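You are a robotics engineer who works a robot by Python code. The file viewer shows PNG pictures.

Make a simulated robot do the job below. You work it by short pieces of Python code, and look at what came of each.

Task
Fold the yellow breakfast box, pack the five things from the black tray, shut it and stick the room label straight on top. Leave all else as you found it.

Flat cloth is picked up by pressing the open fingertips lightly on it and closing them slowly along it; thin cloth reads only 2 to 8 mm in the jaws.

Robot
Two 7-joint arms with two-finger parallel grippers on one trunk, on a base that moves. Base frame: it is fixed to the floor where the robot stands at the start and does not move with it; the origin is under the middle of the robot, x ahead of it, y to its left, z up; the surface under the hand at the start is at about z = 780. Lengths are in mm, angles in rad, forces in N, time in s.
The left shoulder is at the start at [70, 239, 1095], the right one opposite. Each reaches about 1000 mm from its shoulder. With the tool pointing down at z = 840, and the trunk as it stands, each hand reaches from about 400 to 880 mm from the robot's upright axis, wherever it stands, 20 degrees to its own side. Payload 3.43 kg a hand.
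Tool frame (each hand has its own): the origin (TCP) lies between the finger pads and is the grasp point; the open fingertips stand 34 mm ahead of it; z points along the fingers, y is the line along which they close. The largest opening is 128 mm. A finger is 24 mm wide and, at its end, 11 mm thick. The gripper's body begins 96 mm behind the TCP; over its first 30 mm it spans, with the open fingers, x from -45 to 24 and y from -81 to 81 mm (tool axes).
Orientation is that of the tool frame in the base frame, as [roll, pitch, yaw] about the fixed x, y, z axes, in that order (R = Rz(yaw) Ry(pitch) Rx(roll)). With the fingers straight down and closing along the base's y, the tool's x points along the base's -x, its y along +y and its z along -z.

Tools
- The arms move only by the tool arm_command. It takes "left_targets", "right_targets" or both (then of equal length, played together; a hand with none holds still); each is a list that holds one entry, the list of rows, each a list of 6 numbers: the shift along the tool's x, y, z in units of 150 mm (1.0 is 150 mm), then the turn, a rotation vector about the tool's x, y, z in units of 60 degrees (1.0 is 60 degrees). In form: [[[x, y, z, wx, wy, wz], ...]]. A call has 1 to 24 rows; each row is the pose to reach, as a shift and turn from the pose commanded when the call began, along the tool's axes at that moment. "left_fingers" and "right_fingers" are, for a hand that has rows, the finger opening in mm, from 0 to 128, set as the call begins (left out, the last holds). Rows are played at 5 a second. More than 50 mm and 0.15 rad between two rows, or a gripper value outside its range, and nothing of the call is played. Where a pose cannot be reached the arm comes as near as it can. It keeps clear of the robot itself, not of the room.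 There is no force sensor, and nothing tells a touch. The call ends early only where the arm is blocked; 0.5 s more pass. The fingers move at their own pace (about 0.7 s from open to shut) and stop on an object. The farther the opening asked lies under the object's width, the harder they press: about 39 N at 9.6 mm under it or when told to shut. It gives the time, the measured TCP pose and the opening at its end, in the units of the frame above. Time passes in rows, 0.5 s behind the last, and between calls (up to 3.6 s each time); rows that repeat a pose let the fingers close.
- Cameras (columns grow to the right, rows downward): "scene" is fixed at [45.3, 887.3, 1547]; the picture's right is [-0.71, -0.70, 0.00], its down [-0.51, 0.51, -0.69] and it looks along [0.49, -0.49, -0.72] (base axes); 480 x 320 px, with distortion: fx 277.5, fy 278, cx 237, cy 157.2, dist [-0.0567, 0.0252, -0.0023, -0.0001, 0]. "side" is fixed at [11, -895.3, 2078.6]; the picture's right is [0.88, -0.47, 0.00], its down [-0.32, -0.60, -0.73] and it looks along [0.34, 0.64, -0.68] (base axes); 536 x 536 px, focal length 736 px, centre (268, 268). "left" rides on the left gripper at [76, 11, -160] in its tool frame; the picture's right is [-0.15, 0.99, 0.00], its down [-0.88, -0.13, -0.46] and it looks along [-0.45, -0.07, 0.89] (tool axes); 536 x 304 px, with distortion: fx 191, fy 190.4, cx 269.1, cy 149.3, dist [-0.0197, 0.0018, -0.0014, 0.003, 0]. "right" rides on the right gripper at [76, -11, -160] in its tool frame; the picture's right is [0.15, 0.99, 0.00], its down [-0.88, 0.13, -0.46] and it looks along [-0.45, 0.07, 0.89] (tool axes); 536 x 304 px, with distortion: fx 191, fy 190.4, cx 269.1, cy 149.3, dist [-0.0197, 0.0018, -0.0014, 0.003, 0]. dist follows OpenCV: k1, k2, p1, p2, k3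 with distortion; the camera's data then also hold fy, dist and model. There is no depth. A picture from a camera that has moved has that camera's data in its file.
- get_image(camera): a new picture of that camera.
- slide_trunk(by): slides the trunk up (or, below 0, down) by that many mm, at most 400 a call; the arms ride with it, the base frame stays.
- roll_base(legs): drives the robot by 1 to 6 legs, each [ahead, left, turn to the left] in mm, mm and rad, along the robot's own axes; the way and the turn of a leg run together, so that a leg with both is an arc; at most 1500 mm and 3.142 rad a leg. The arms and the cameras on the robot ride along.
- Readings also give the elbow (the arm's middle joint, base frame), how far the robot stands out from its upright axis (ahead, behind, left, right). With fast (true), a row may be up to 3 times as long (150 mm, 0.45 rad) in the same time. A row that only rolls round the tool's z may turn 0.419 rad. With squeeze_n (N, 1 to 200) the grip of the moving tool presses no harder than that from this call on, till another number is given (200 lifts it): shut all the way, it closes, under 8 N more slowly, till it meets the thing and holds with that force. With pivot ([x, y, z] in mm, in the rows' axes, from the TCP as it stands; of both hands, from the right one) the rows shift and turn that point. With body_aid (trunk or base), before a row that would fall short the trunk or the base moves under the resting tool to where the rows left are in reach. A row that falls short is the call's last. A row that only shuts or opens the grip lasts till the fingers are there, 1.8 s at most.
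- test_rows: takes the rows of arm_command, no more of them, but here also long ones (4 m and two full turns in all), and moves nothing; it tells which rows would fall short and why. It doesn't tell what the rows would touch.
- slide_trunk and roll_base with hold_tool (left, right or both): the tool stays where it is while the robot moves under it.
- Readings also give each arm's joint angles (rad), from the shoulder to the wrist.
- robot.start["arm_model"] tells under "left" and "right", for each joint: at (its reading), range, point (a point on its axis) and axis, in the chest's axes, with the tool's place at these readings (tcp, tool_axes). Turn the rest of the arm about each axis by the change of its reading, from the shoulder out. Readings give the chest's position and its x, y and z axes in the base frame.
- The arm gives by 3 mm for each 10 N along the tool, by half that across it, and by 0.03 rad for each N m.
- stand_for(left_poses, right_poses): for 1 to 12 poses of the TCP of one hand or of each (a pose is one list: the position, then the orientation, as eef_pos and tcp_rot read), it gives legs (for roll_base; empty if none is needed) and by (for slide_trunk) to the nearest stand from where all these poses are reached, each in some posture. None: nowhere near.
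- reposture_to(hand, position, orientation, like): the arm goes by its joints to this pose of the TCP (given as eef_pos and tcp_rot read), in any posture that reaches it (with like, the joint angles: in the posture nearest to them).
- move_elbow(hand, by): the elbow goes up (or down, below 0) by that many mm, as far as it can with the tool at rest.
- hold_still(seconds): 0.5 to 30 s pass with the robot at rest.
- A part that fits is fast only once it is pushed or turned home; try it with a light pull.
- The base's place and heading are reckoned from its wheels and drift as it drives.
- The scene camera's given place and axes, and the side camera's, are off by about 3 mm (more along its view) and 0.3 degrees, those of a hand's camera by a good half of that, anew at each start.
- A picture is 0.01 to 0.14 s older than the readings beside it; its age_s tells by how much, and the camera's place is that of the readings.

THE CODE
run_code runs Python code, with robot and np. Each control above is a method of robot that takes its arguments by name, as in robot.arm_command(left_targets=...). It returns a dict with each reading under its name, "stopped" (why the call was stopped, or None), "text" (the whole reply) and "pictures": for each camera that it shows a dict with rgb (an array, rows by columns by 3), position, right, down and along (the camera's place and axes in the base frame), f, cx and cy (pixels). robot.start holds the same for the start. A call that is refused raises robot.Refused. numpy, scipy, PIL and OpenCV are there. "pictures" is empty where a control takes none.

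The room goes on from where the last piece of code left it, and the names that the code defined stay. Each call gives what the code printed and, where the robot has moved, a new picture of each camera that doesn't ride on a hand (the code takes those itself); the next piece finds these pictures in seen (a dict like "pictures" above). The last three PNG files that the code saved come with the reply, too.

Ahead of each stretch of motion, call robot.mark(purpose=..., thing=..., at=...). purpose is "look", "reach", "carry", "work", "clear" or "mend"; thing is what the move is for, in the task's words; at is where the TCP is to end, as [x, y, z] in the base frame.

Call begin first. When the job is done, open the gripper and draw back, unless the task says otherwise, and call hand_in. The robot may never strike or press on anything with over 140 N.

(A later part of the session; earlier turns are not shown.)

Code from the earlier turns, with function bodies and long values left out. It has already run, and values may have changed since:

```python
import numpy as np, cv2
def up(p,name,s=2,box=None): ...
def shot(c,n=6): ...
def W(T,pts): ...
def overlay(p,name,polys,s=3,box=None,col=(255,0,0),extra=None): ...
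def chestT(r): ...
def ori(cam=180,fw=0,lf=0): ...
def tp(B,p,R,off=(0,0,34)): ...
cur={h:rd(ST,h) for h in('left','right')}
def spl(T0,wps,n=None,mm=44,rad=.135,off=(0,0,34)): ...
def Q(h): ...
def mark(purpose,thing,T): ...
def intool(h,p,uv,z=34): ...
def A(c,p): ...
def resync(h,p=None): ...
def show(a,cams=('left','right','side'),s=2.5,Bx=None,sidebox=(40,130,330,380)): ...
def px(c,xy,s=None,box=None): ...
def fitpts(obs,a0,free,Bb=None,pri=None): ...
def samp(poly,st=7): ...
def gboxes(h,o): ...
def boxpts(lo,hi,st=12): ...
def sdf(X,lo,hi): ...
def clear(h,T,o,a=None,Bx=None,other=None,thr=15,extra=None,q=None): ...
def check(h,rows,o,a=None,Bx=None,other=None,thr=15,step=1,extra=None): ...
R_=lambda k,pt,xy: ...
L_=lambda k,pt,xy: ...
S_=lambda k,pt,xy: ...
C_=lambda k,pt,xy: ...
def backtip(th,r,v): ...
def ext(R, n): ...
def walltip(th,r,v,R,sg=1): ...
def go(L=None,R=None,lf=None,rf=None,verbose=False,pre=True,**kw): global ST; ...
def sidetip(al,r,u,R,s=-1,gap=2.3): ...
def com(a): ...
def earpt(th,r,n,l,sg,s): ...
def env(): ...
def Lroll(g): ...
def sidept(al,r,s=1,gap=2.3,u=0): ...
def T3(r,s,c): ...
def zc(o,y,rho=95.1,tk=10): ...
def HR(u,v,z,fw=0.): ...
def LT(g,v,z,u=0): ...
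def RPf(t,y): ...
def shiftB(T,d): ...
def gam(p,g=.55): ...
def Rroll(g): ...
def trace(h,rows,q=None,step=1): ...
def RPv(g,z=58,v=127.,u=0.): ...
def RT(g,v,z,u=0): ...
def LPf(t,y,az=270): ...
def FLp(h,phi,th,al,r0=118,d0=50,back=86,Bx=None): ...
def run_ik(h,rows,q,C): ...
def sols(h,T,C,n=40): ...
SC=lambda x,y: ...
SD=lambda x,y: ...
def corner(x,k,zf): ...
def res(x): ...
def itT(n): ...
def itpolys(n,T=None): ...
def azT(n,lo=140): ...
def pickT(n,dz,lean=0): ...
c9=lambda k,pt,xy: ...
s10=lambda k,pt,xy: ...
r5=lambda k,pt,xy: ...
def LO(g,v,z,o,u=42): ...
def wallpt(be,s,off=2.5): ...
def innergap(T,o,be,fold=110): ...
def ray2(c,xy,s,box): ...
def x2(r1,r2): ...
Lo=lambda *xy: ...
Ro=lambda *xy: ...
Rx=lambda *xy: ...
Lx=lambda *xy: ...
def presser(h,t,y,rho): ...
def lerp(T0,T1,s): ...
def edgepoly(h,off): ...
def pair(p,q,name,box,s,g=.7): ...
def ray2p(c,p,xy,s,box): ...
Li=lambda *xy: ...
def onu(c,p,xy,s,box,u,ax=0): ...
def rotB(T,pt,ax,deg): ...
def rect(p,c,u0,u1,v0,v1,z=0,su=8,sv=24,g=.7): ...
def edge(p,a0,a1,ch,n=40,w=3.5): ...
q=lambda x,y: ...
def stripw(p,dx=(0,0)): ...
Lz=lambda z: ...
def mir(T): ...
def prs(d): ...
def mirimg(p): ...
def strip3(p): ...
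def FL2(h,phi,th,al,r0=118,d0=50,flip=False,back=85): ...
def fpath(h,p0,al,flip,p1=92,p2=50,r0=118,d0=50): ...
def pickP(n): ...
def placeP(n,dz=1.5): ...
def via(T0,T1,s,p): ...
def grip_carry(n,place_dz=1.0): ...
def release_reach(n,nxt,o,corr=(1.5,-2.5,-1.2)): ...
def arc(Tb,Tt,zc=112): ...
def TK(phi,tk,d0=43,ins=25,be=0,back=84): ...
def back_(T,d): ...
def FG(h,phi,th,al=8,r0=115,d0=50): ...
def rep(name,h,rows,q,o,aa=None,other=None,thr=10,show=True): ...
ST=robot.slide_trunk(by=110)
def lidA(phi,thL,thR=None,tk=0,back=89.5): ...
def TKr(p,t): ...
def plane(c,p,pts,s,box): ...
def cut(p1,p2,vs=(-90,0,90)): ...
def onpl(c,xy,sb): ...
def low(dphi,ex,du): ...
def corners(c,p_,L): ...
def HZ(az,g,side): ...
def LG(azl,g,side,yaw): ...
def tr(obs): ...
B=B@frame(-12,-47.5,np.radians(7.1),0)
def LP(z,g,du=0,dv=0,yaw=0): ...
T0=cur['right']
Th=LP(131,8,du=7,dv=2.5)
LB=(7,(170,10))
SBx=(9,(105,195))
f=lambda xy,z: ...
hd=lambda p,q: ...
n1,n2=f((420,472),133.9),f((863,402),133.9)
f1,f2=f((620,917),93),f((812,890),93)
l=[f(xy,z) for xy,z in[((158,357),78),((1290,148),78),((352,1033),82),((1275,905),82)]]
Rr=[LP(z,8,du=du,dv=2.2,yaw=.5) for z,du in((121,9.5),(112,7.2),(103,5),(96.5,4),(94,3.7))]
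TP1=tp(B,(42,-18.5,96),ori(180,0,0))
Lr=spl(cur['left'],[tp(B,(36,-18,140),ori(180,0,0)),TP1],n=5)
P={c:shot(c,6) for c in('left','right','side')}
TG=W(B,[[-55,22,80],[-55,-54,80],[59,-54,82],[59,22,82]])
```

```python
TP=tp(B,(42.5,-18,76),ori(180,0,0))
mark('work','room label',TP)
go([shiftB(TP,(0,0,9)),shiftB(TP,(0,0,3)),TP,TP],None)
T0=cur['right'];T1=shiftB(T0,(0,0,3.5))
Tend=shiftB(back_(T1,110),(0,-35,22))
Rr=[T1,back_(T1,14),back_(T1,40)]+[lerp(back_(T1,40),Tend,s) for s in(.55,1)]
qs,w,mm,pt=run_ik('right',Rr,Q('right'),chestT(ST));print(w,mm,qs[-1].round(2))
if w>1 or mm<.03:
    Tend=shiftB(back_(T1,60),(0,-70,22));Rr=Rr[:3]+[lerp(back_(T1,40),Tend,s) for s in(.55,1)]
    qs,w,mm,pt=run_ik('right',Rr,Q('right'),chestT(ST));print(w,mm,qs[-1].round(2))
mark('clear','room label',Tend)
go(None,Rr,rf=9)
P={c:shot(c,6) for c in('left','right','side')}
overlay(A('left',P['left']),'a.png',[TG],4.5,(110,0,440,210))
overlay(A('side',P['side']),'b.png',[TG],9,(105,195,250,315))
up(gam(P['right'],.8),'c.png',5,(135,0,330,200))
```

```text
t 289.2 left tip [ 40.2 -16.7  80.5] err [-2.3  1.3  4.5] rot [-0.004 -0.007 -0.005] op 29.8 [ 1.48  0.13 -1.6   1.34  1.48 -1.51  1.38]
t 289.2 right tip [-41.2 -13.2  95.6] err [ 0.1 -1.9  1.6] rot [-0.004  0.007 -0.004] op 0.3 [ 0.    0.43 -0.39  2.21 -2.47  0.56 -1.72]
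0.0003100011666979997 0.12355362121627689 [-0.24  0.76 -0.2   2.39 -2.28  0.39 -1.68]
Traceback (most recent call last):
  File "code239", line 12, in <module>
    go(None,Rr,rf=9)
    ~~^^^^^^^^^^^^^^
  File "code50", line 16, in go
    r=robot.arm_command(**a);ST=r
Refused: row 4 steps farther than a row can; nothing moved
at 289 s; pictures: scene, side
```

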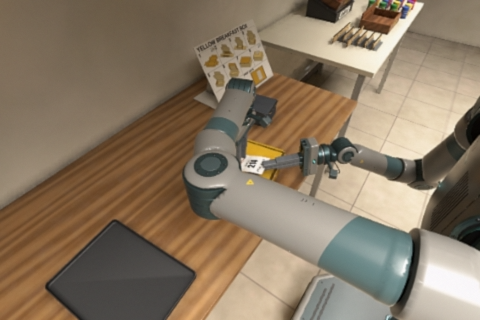

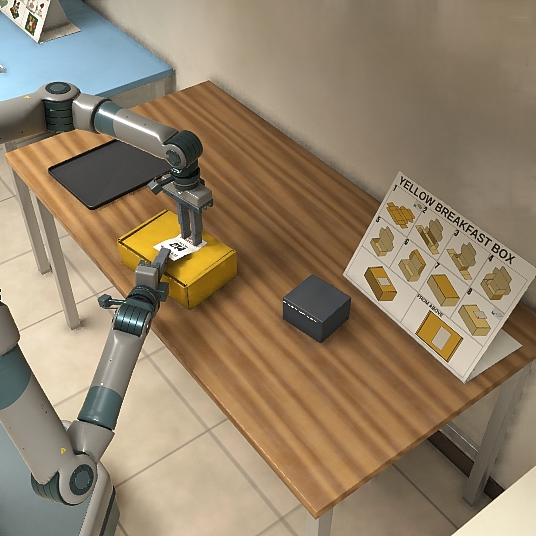

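```python
Rr=[T1,back_(T1,14),back_(T1,40)]+[lerp(back_(T1,40),Tend,s) for s in(.36,.72,1)]
go(None,Rr,rf=9)
P={c:shot(c,6) for c in('left','right','side')}
overlay(A('left',P['left']),'a.png',[TG],4.5,(110,0,440,210))
overlay(A('side',P['side']),'b.png',[TG],9,(105,195,250,315))
up(gam(P['right'],.8),'c.png',5,(135,0,330,200))
```

```text
t 291.0 left tip [ 40.2 -16.7  80.4] err [-2.3  1.3  4.4] rot [-0.004 -0.007 -0.007] op 29.8 [ 1.48  0.13 -1.6   1.34  1.48 -1.51  1.38]
t 291.0 right tip [-135.8 -109.5  133.2] err [-2.8 -3.8  0.7] rot [ 0.001  0.002 -0.004] op 8.4 [-0.26  0.78 -0.19  2.4  -2.26  0.38 -1.68]
at 291 s; pictures: scene, side, a.png, b.png, c.png
```

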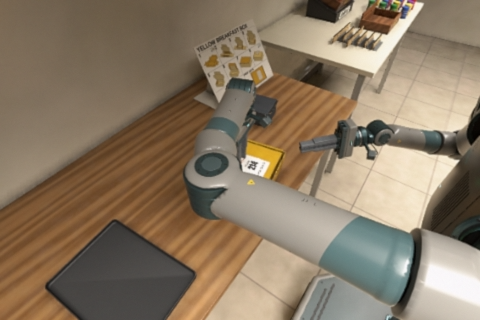

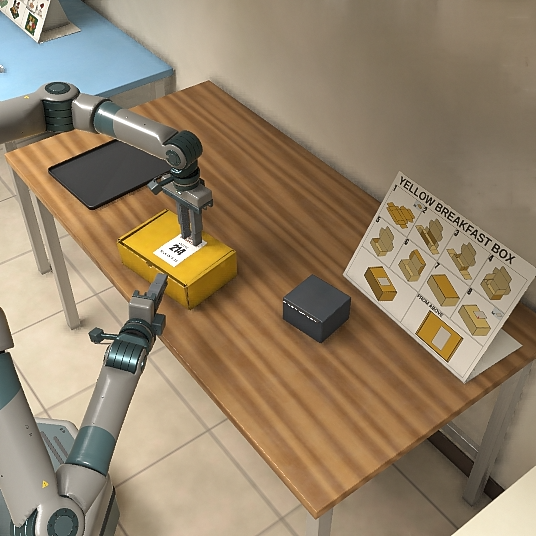

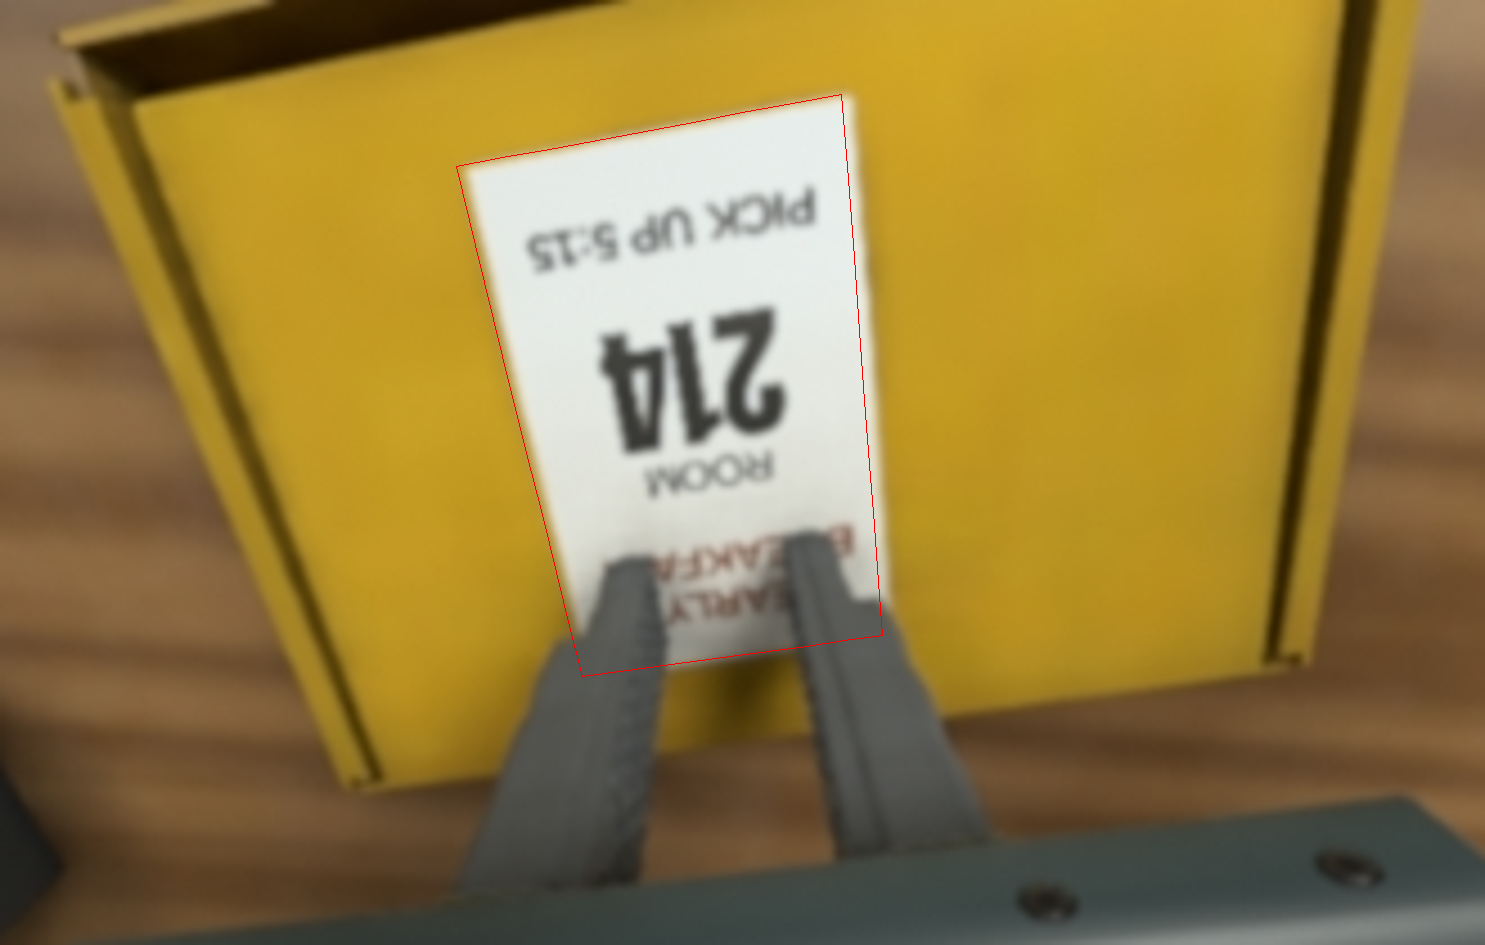

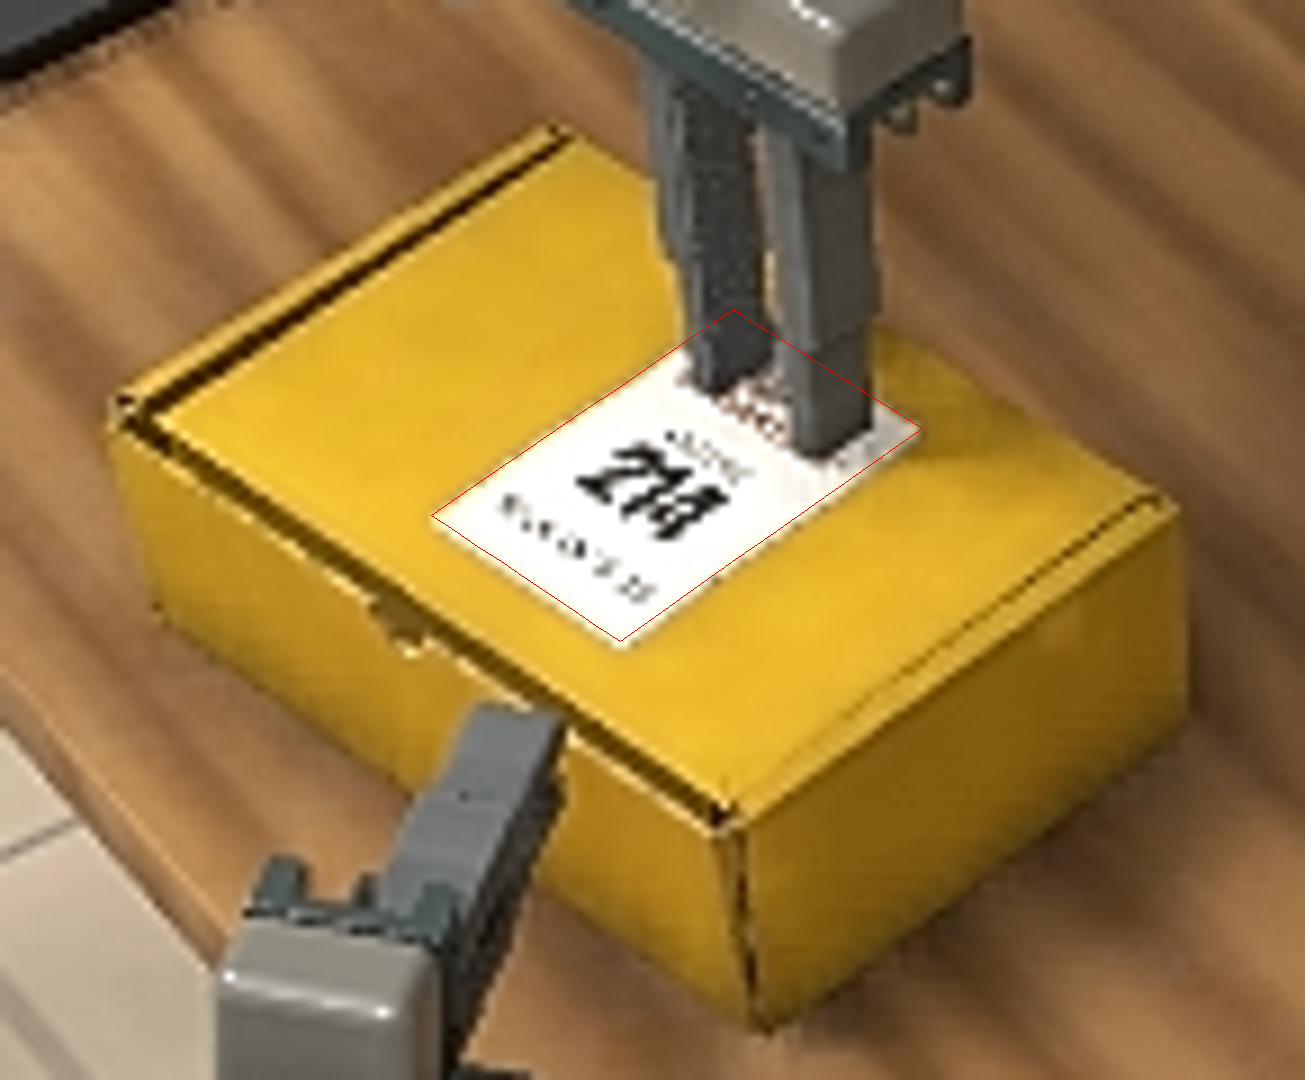

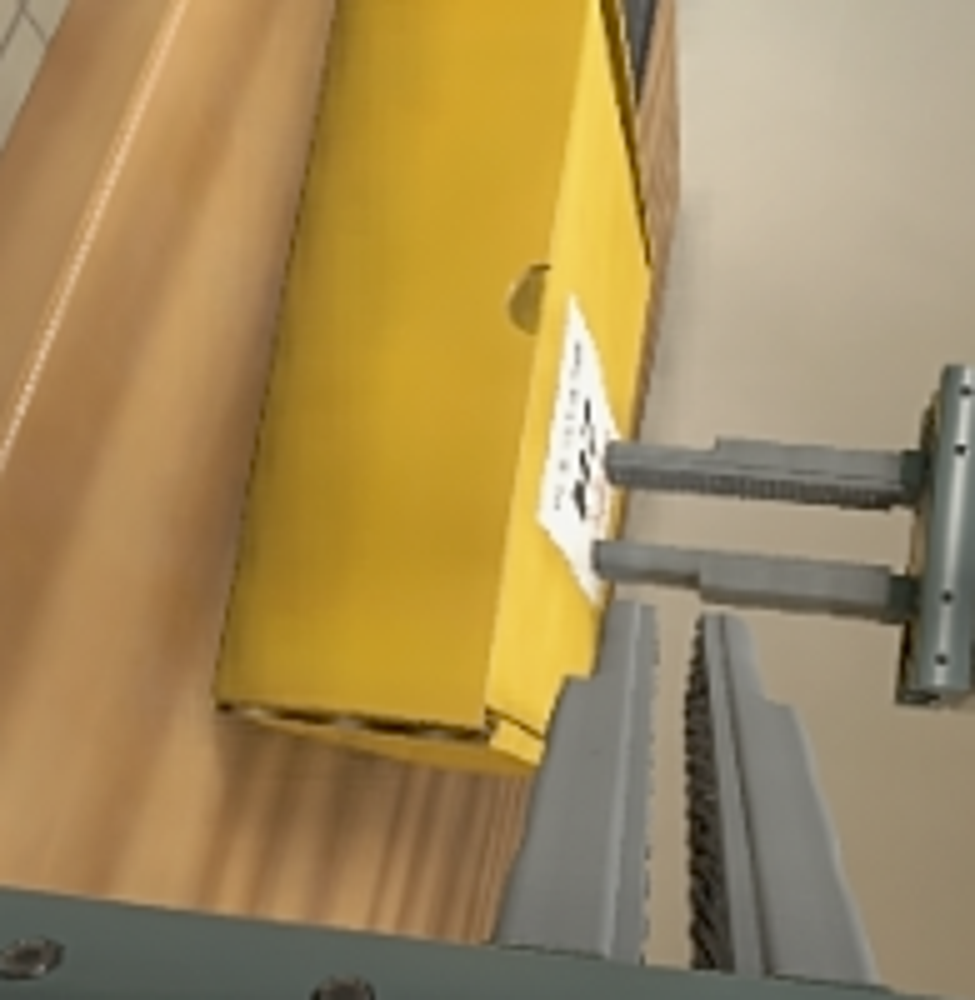

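```python
D=lambda u,z:tp(B,(u+2,-16.5,z),ori(180,0,0))
Lr=[D(40.5,73.5),D(40.5,73.5),D(40.5,84),D(30,92),D(7,91),D(2,82),D(2,72.5),D(2,72.5),D(2,72.5),D(2,83),D(-8,91),D(-31,90),D(-36,81),D(-36,71.5),D(-36,71.5),D(-36,71.5)]
mark('work','room label',Lr[-1])
go(Lr,None)
P={c:shot(c,6) for c in('left','right','side')}
overlay(A('left',P['left']),'a.png',[TG],3.6,(80,20,480,240))
up(gam(P['right'],.8),'c.png',5,(135,0,330,200))
```

```text
t 294.4 left tip [-35.7 -15.7  78.5] err [-1.7  0.8  7. ] rot [-0.001 -0.013 -0.004] op 29.7 [ 1.47  0.16 -1.61  1.6   1.45 -1.52  1.61]
t 294.4 right tip [-136.1 -109.5  133.2] err [-3.1 -3.8  0.7] rot [ 0.001  0.002 -0.004] op 8.4 [-0.26  0.78 -0.19  2.39 -2.26  0.37 -1.68]
at 294 s; pictures: scene, side, a.png, c.png
```

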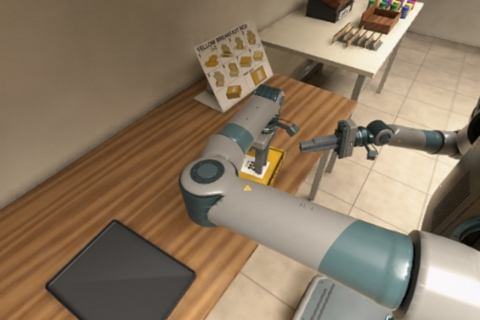

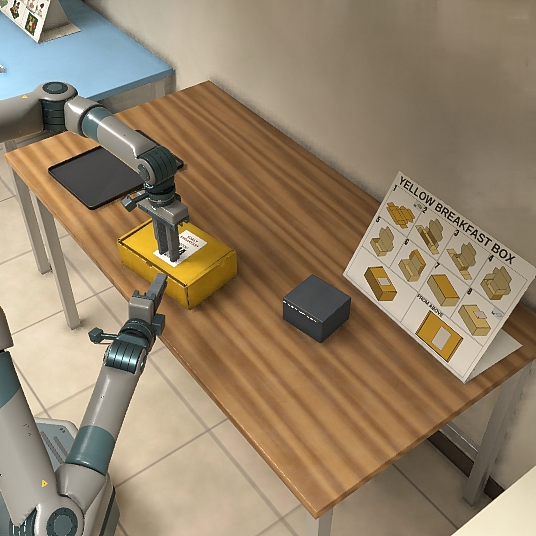

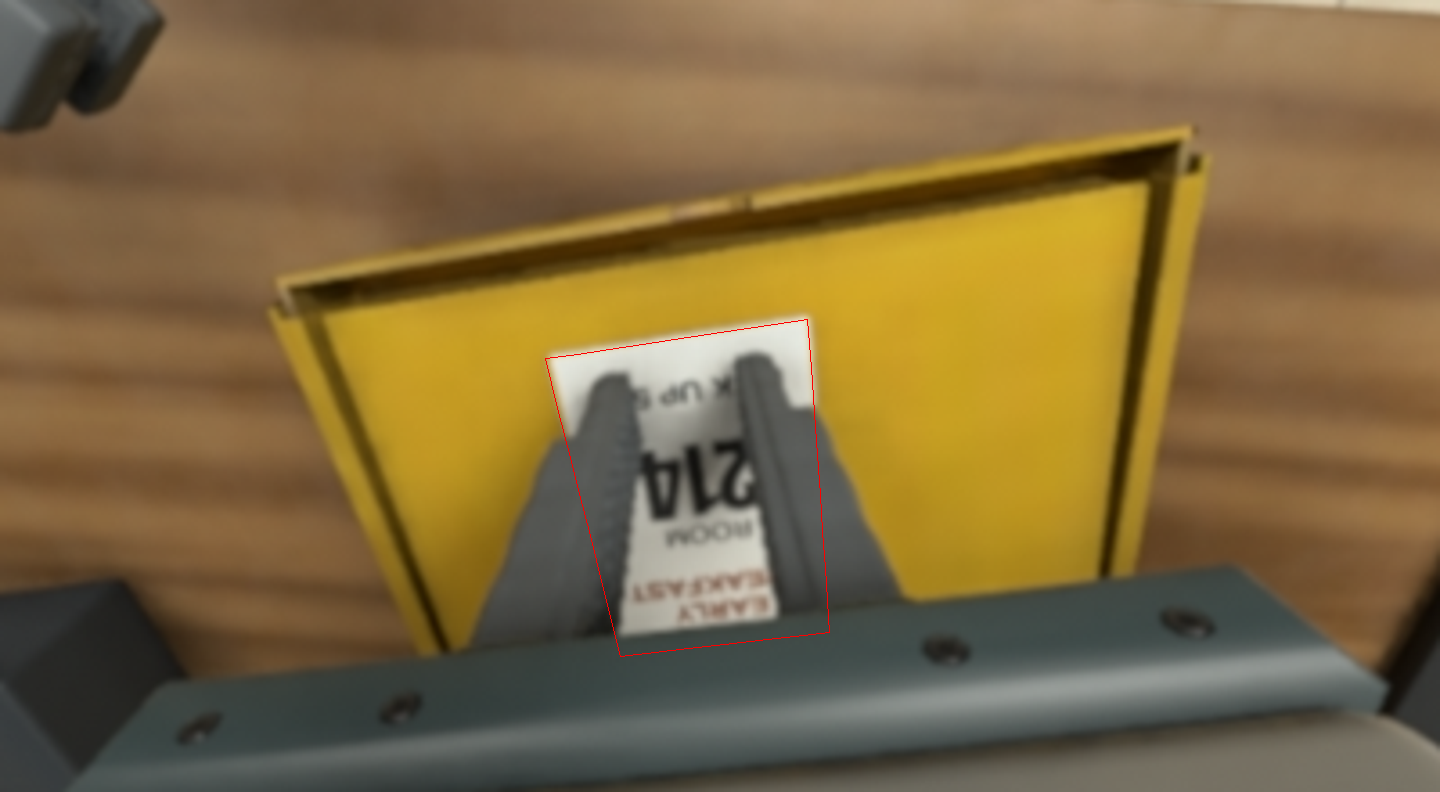

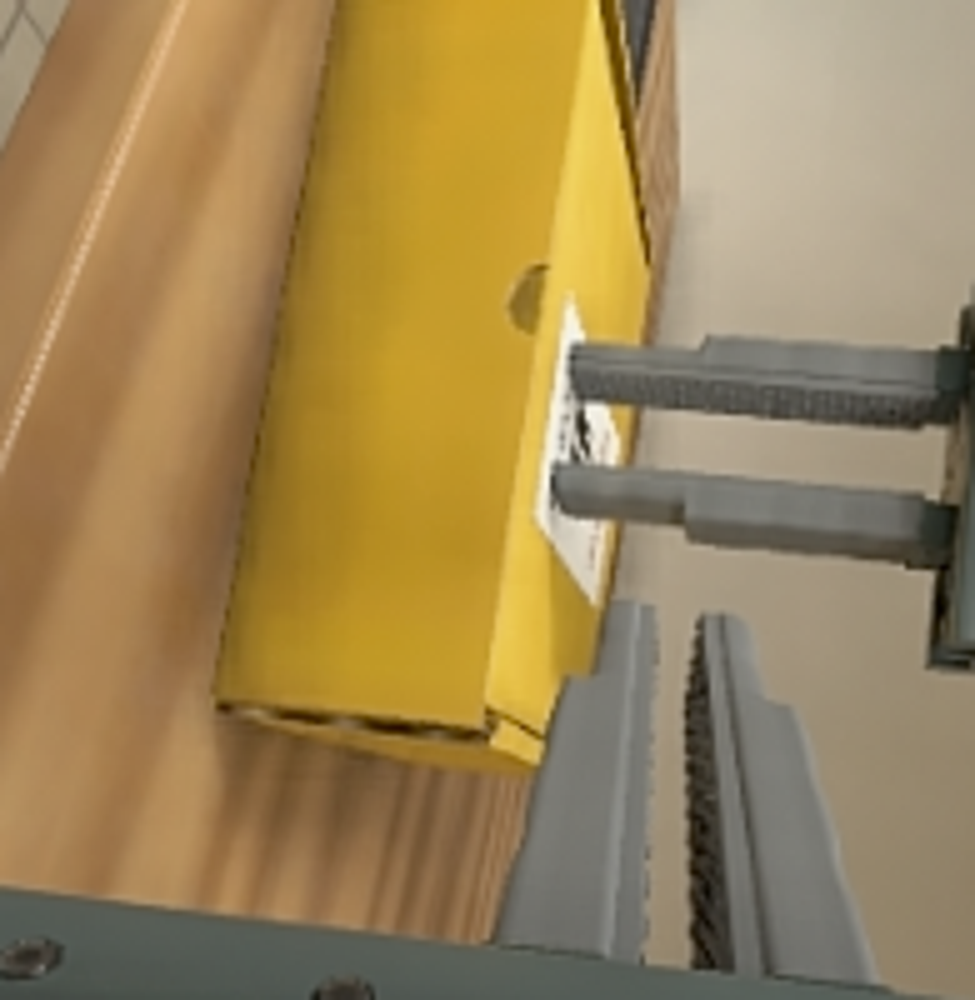

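```python
L0=cur['left'];TLe=tp(B,(-45,130,235),ori(180,0,0))
go([shiftB(L0,(0,0,12)),shiftB(L0,(0,0,40))],None) if False else None
Lr=spl(L0,[shiftB(L0,(0,0,35)),TLe],n=6)
R0=cur['right'];TRe=shiftB(R0,(5,-105,55));Rr=spl(R0,[TRe],n=6)
qs,w,mm,pt=run_ik('right',Rr,Q('right'),chestT(ST));print(w,mm,qs[-1].round(2))
mark('clear','breakfast box',TLe)
go(Lr,Rr,rf=60)
P={c:shot(c,8) for c in('left','right','side','scene')}
up(gam(P['left'],.85),'a.png',2.8)
up(P['side'],'b.png',9,(105,195,250,315))
up(P['scene'],'c.png',8,(170,100,330,230))
```

```text
0.0033565744685297794 0.13399806175662166 [-0.31  1.27 -0.14  2.31 -1.93 -0.01 -1.66]
t 296.2 left tip [-45.8 131.2 236.5] err [-0.8  1.2  1.5] rot [-0.003 -0.001 -0.006] op 29.7 [ 1.66  0.5  -1.43  1.93  1.7  -1.71  1.61]
t 296.2 right tip [-130.5 -214.5  188.3] err [-2.6 -3.8  0.8] rot [-0.001  0.004 -0.002] op 59.9 [-0.38  1.3  -0.1   2.32 -1.94 -0.05 -1.65]
at 296 s; pictures: scene, side, a.png, b.png, c.png
```

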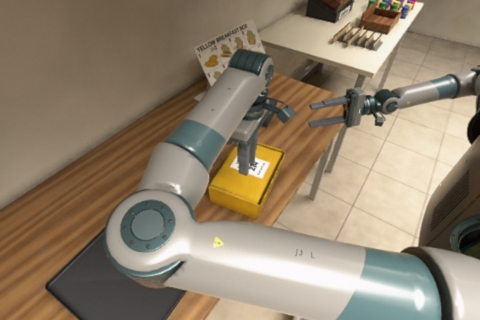

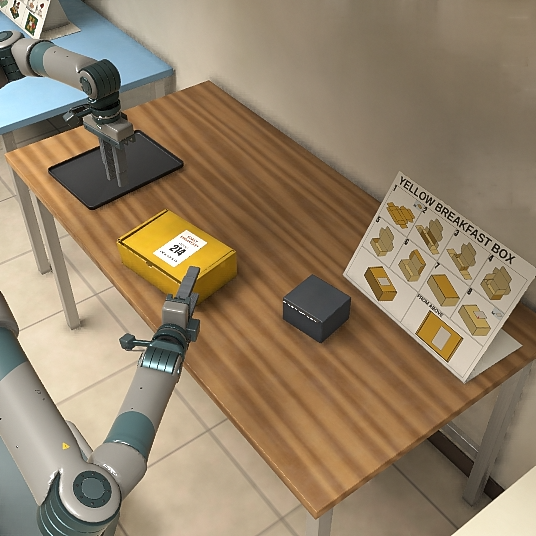

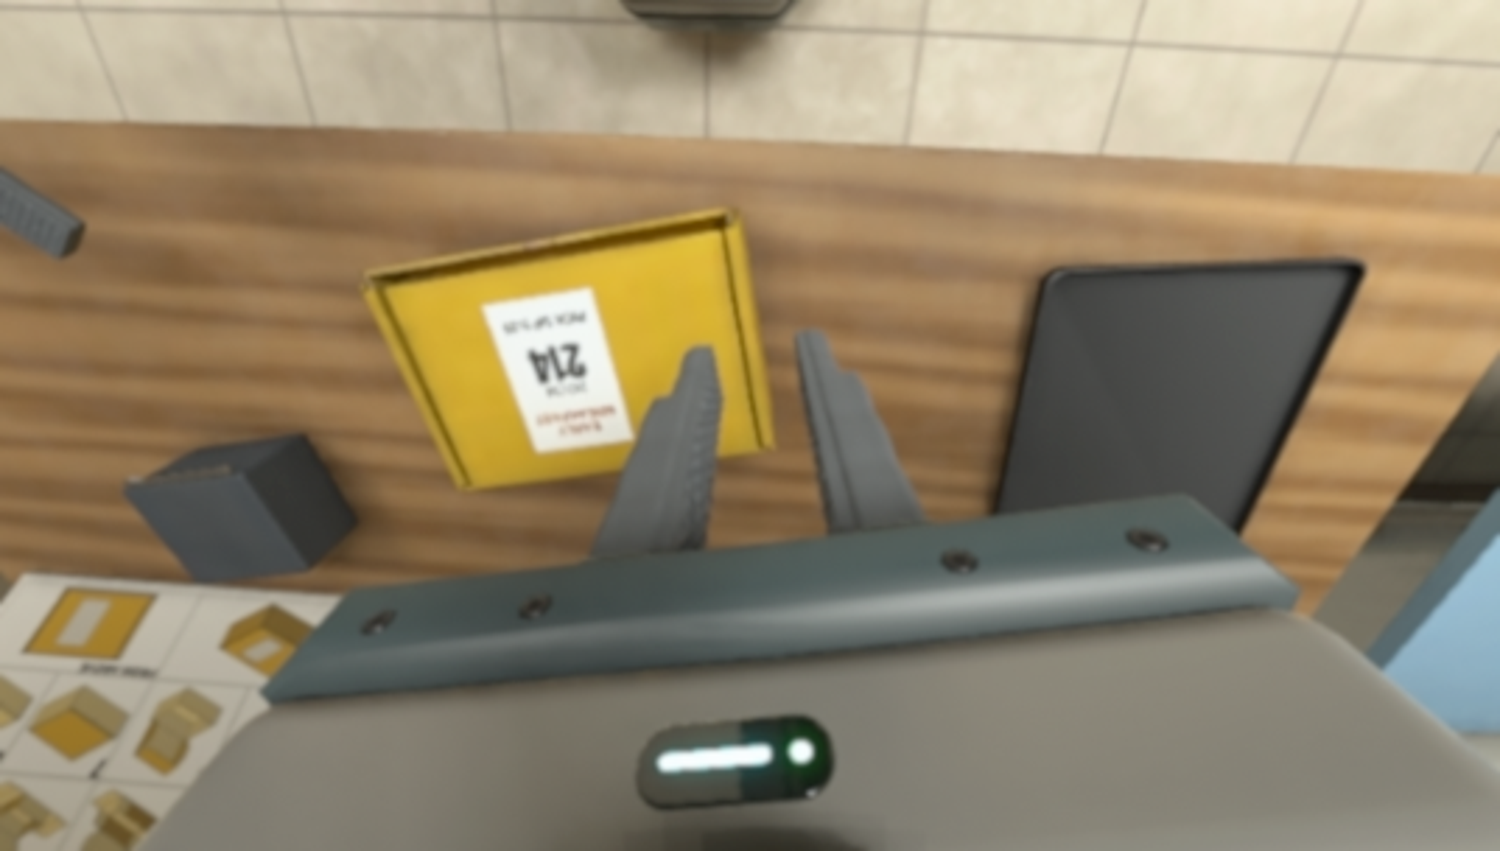

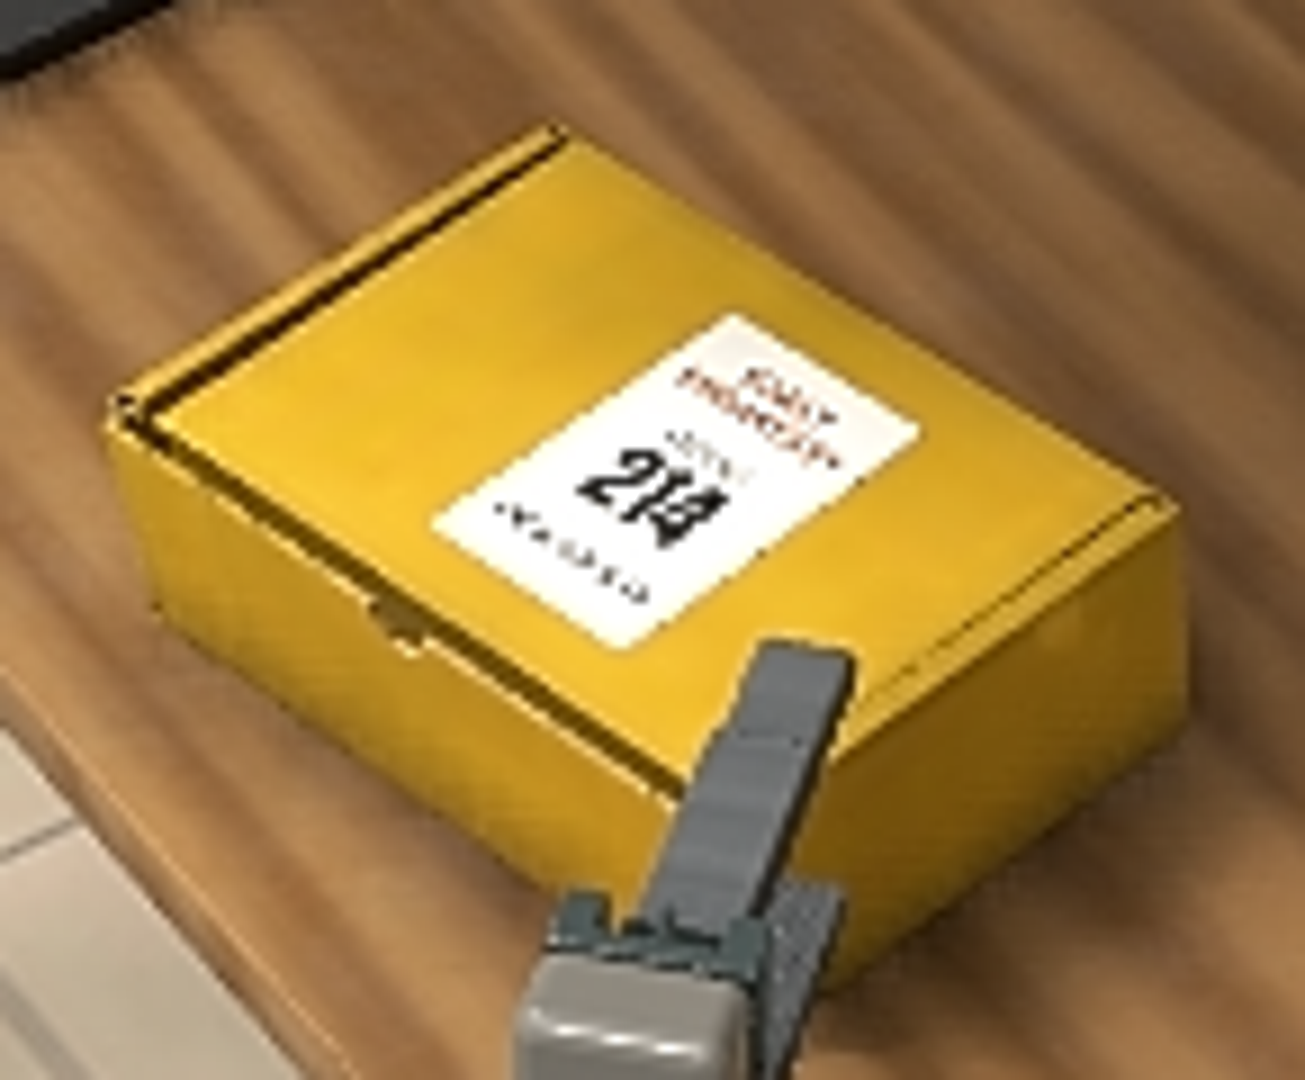

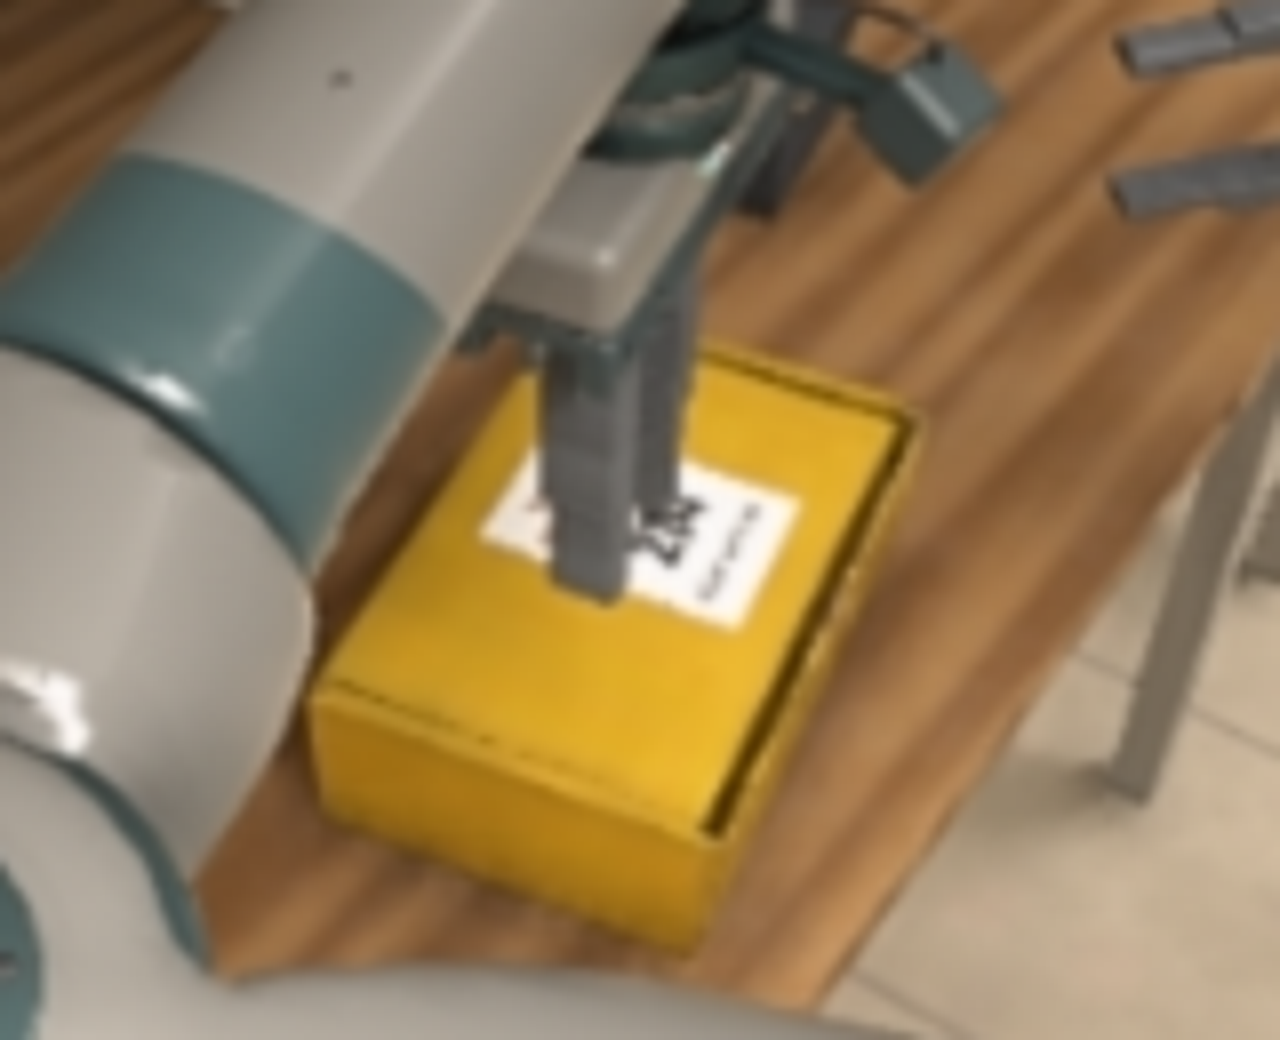

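```python
from PIL import Image
import numpy as np
out={}
for c in ['scene','side','left']:
    r=robot.get_image(camera=c)
    p=r['pictures'][c]
    im=Image.fromarray(np.asarray(p['rgb']).astype('uint8'))
    im=im.resize((im.width*2,im.height*2),Image.LANCZOS)
    im.save(f'final_{c}.png')
    print(c, im.size)
print(r['text'][:1500])
```

```text
scene (960, 640)
side (1072, 1072)
left (1072, 608)
taken
at 296 s; pictures: final_scene.png, final_side.png, final_left.png
```

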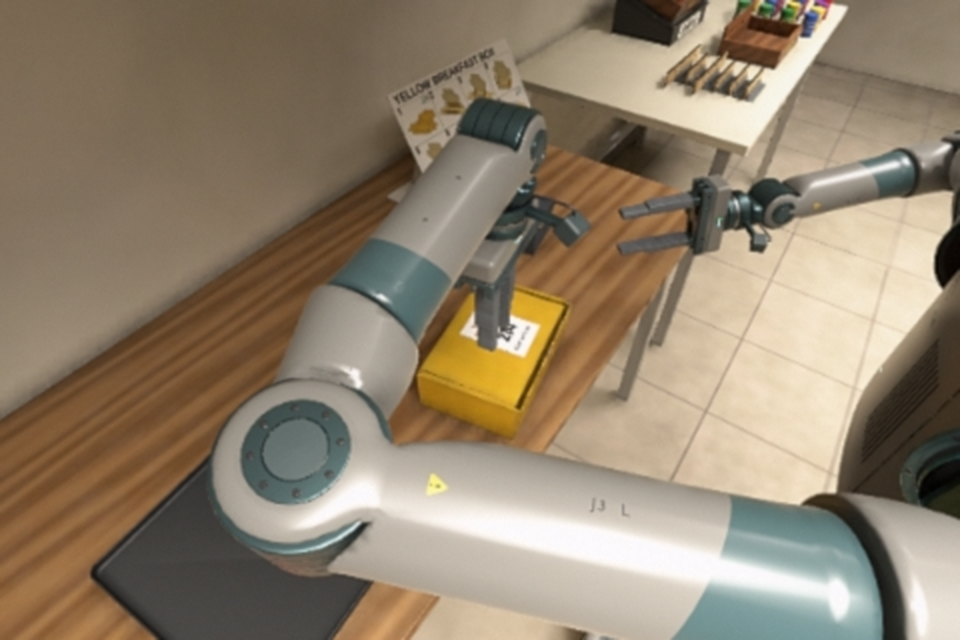

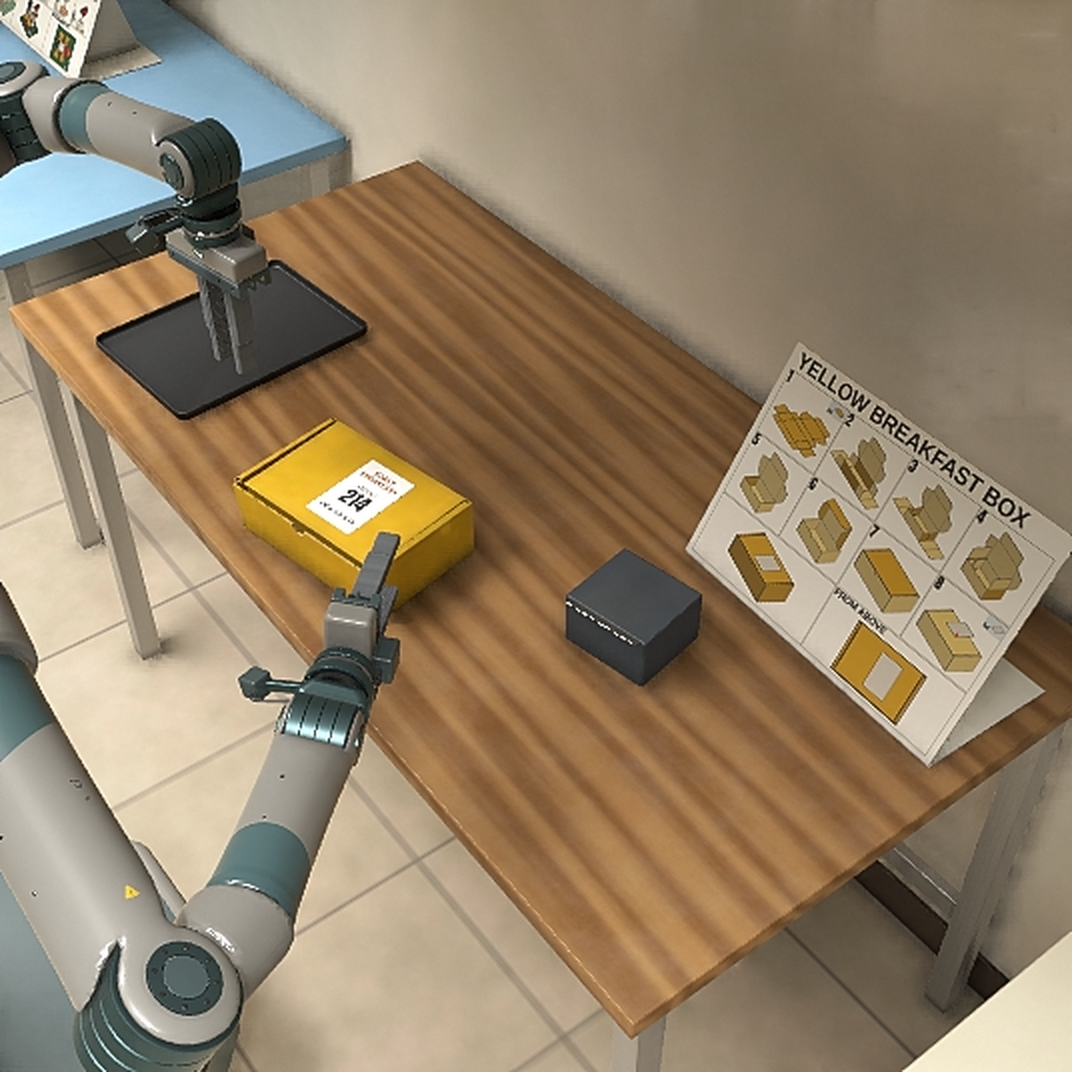

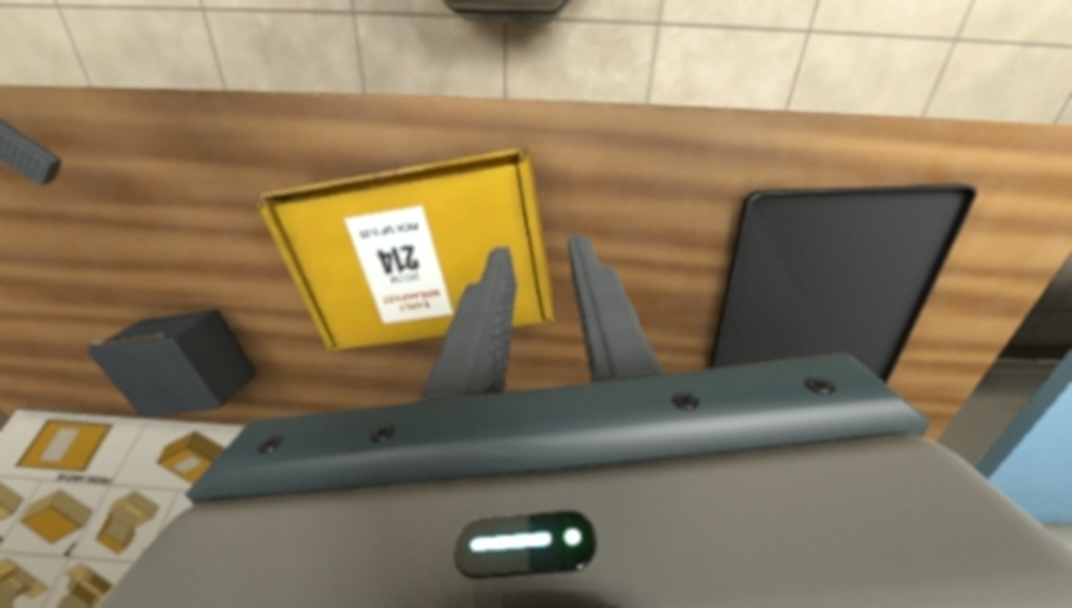

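Request:
hand_in()

```text
Handed in.
```

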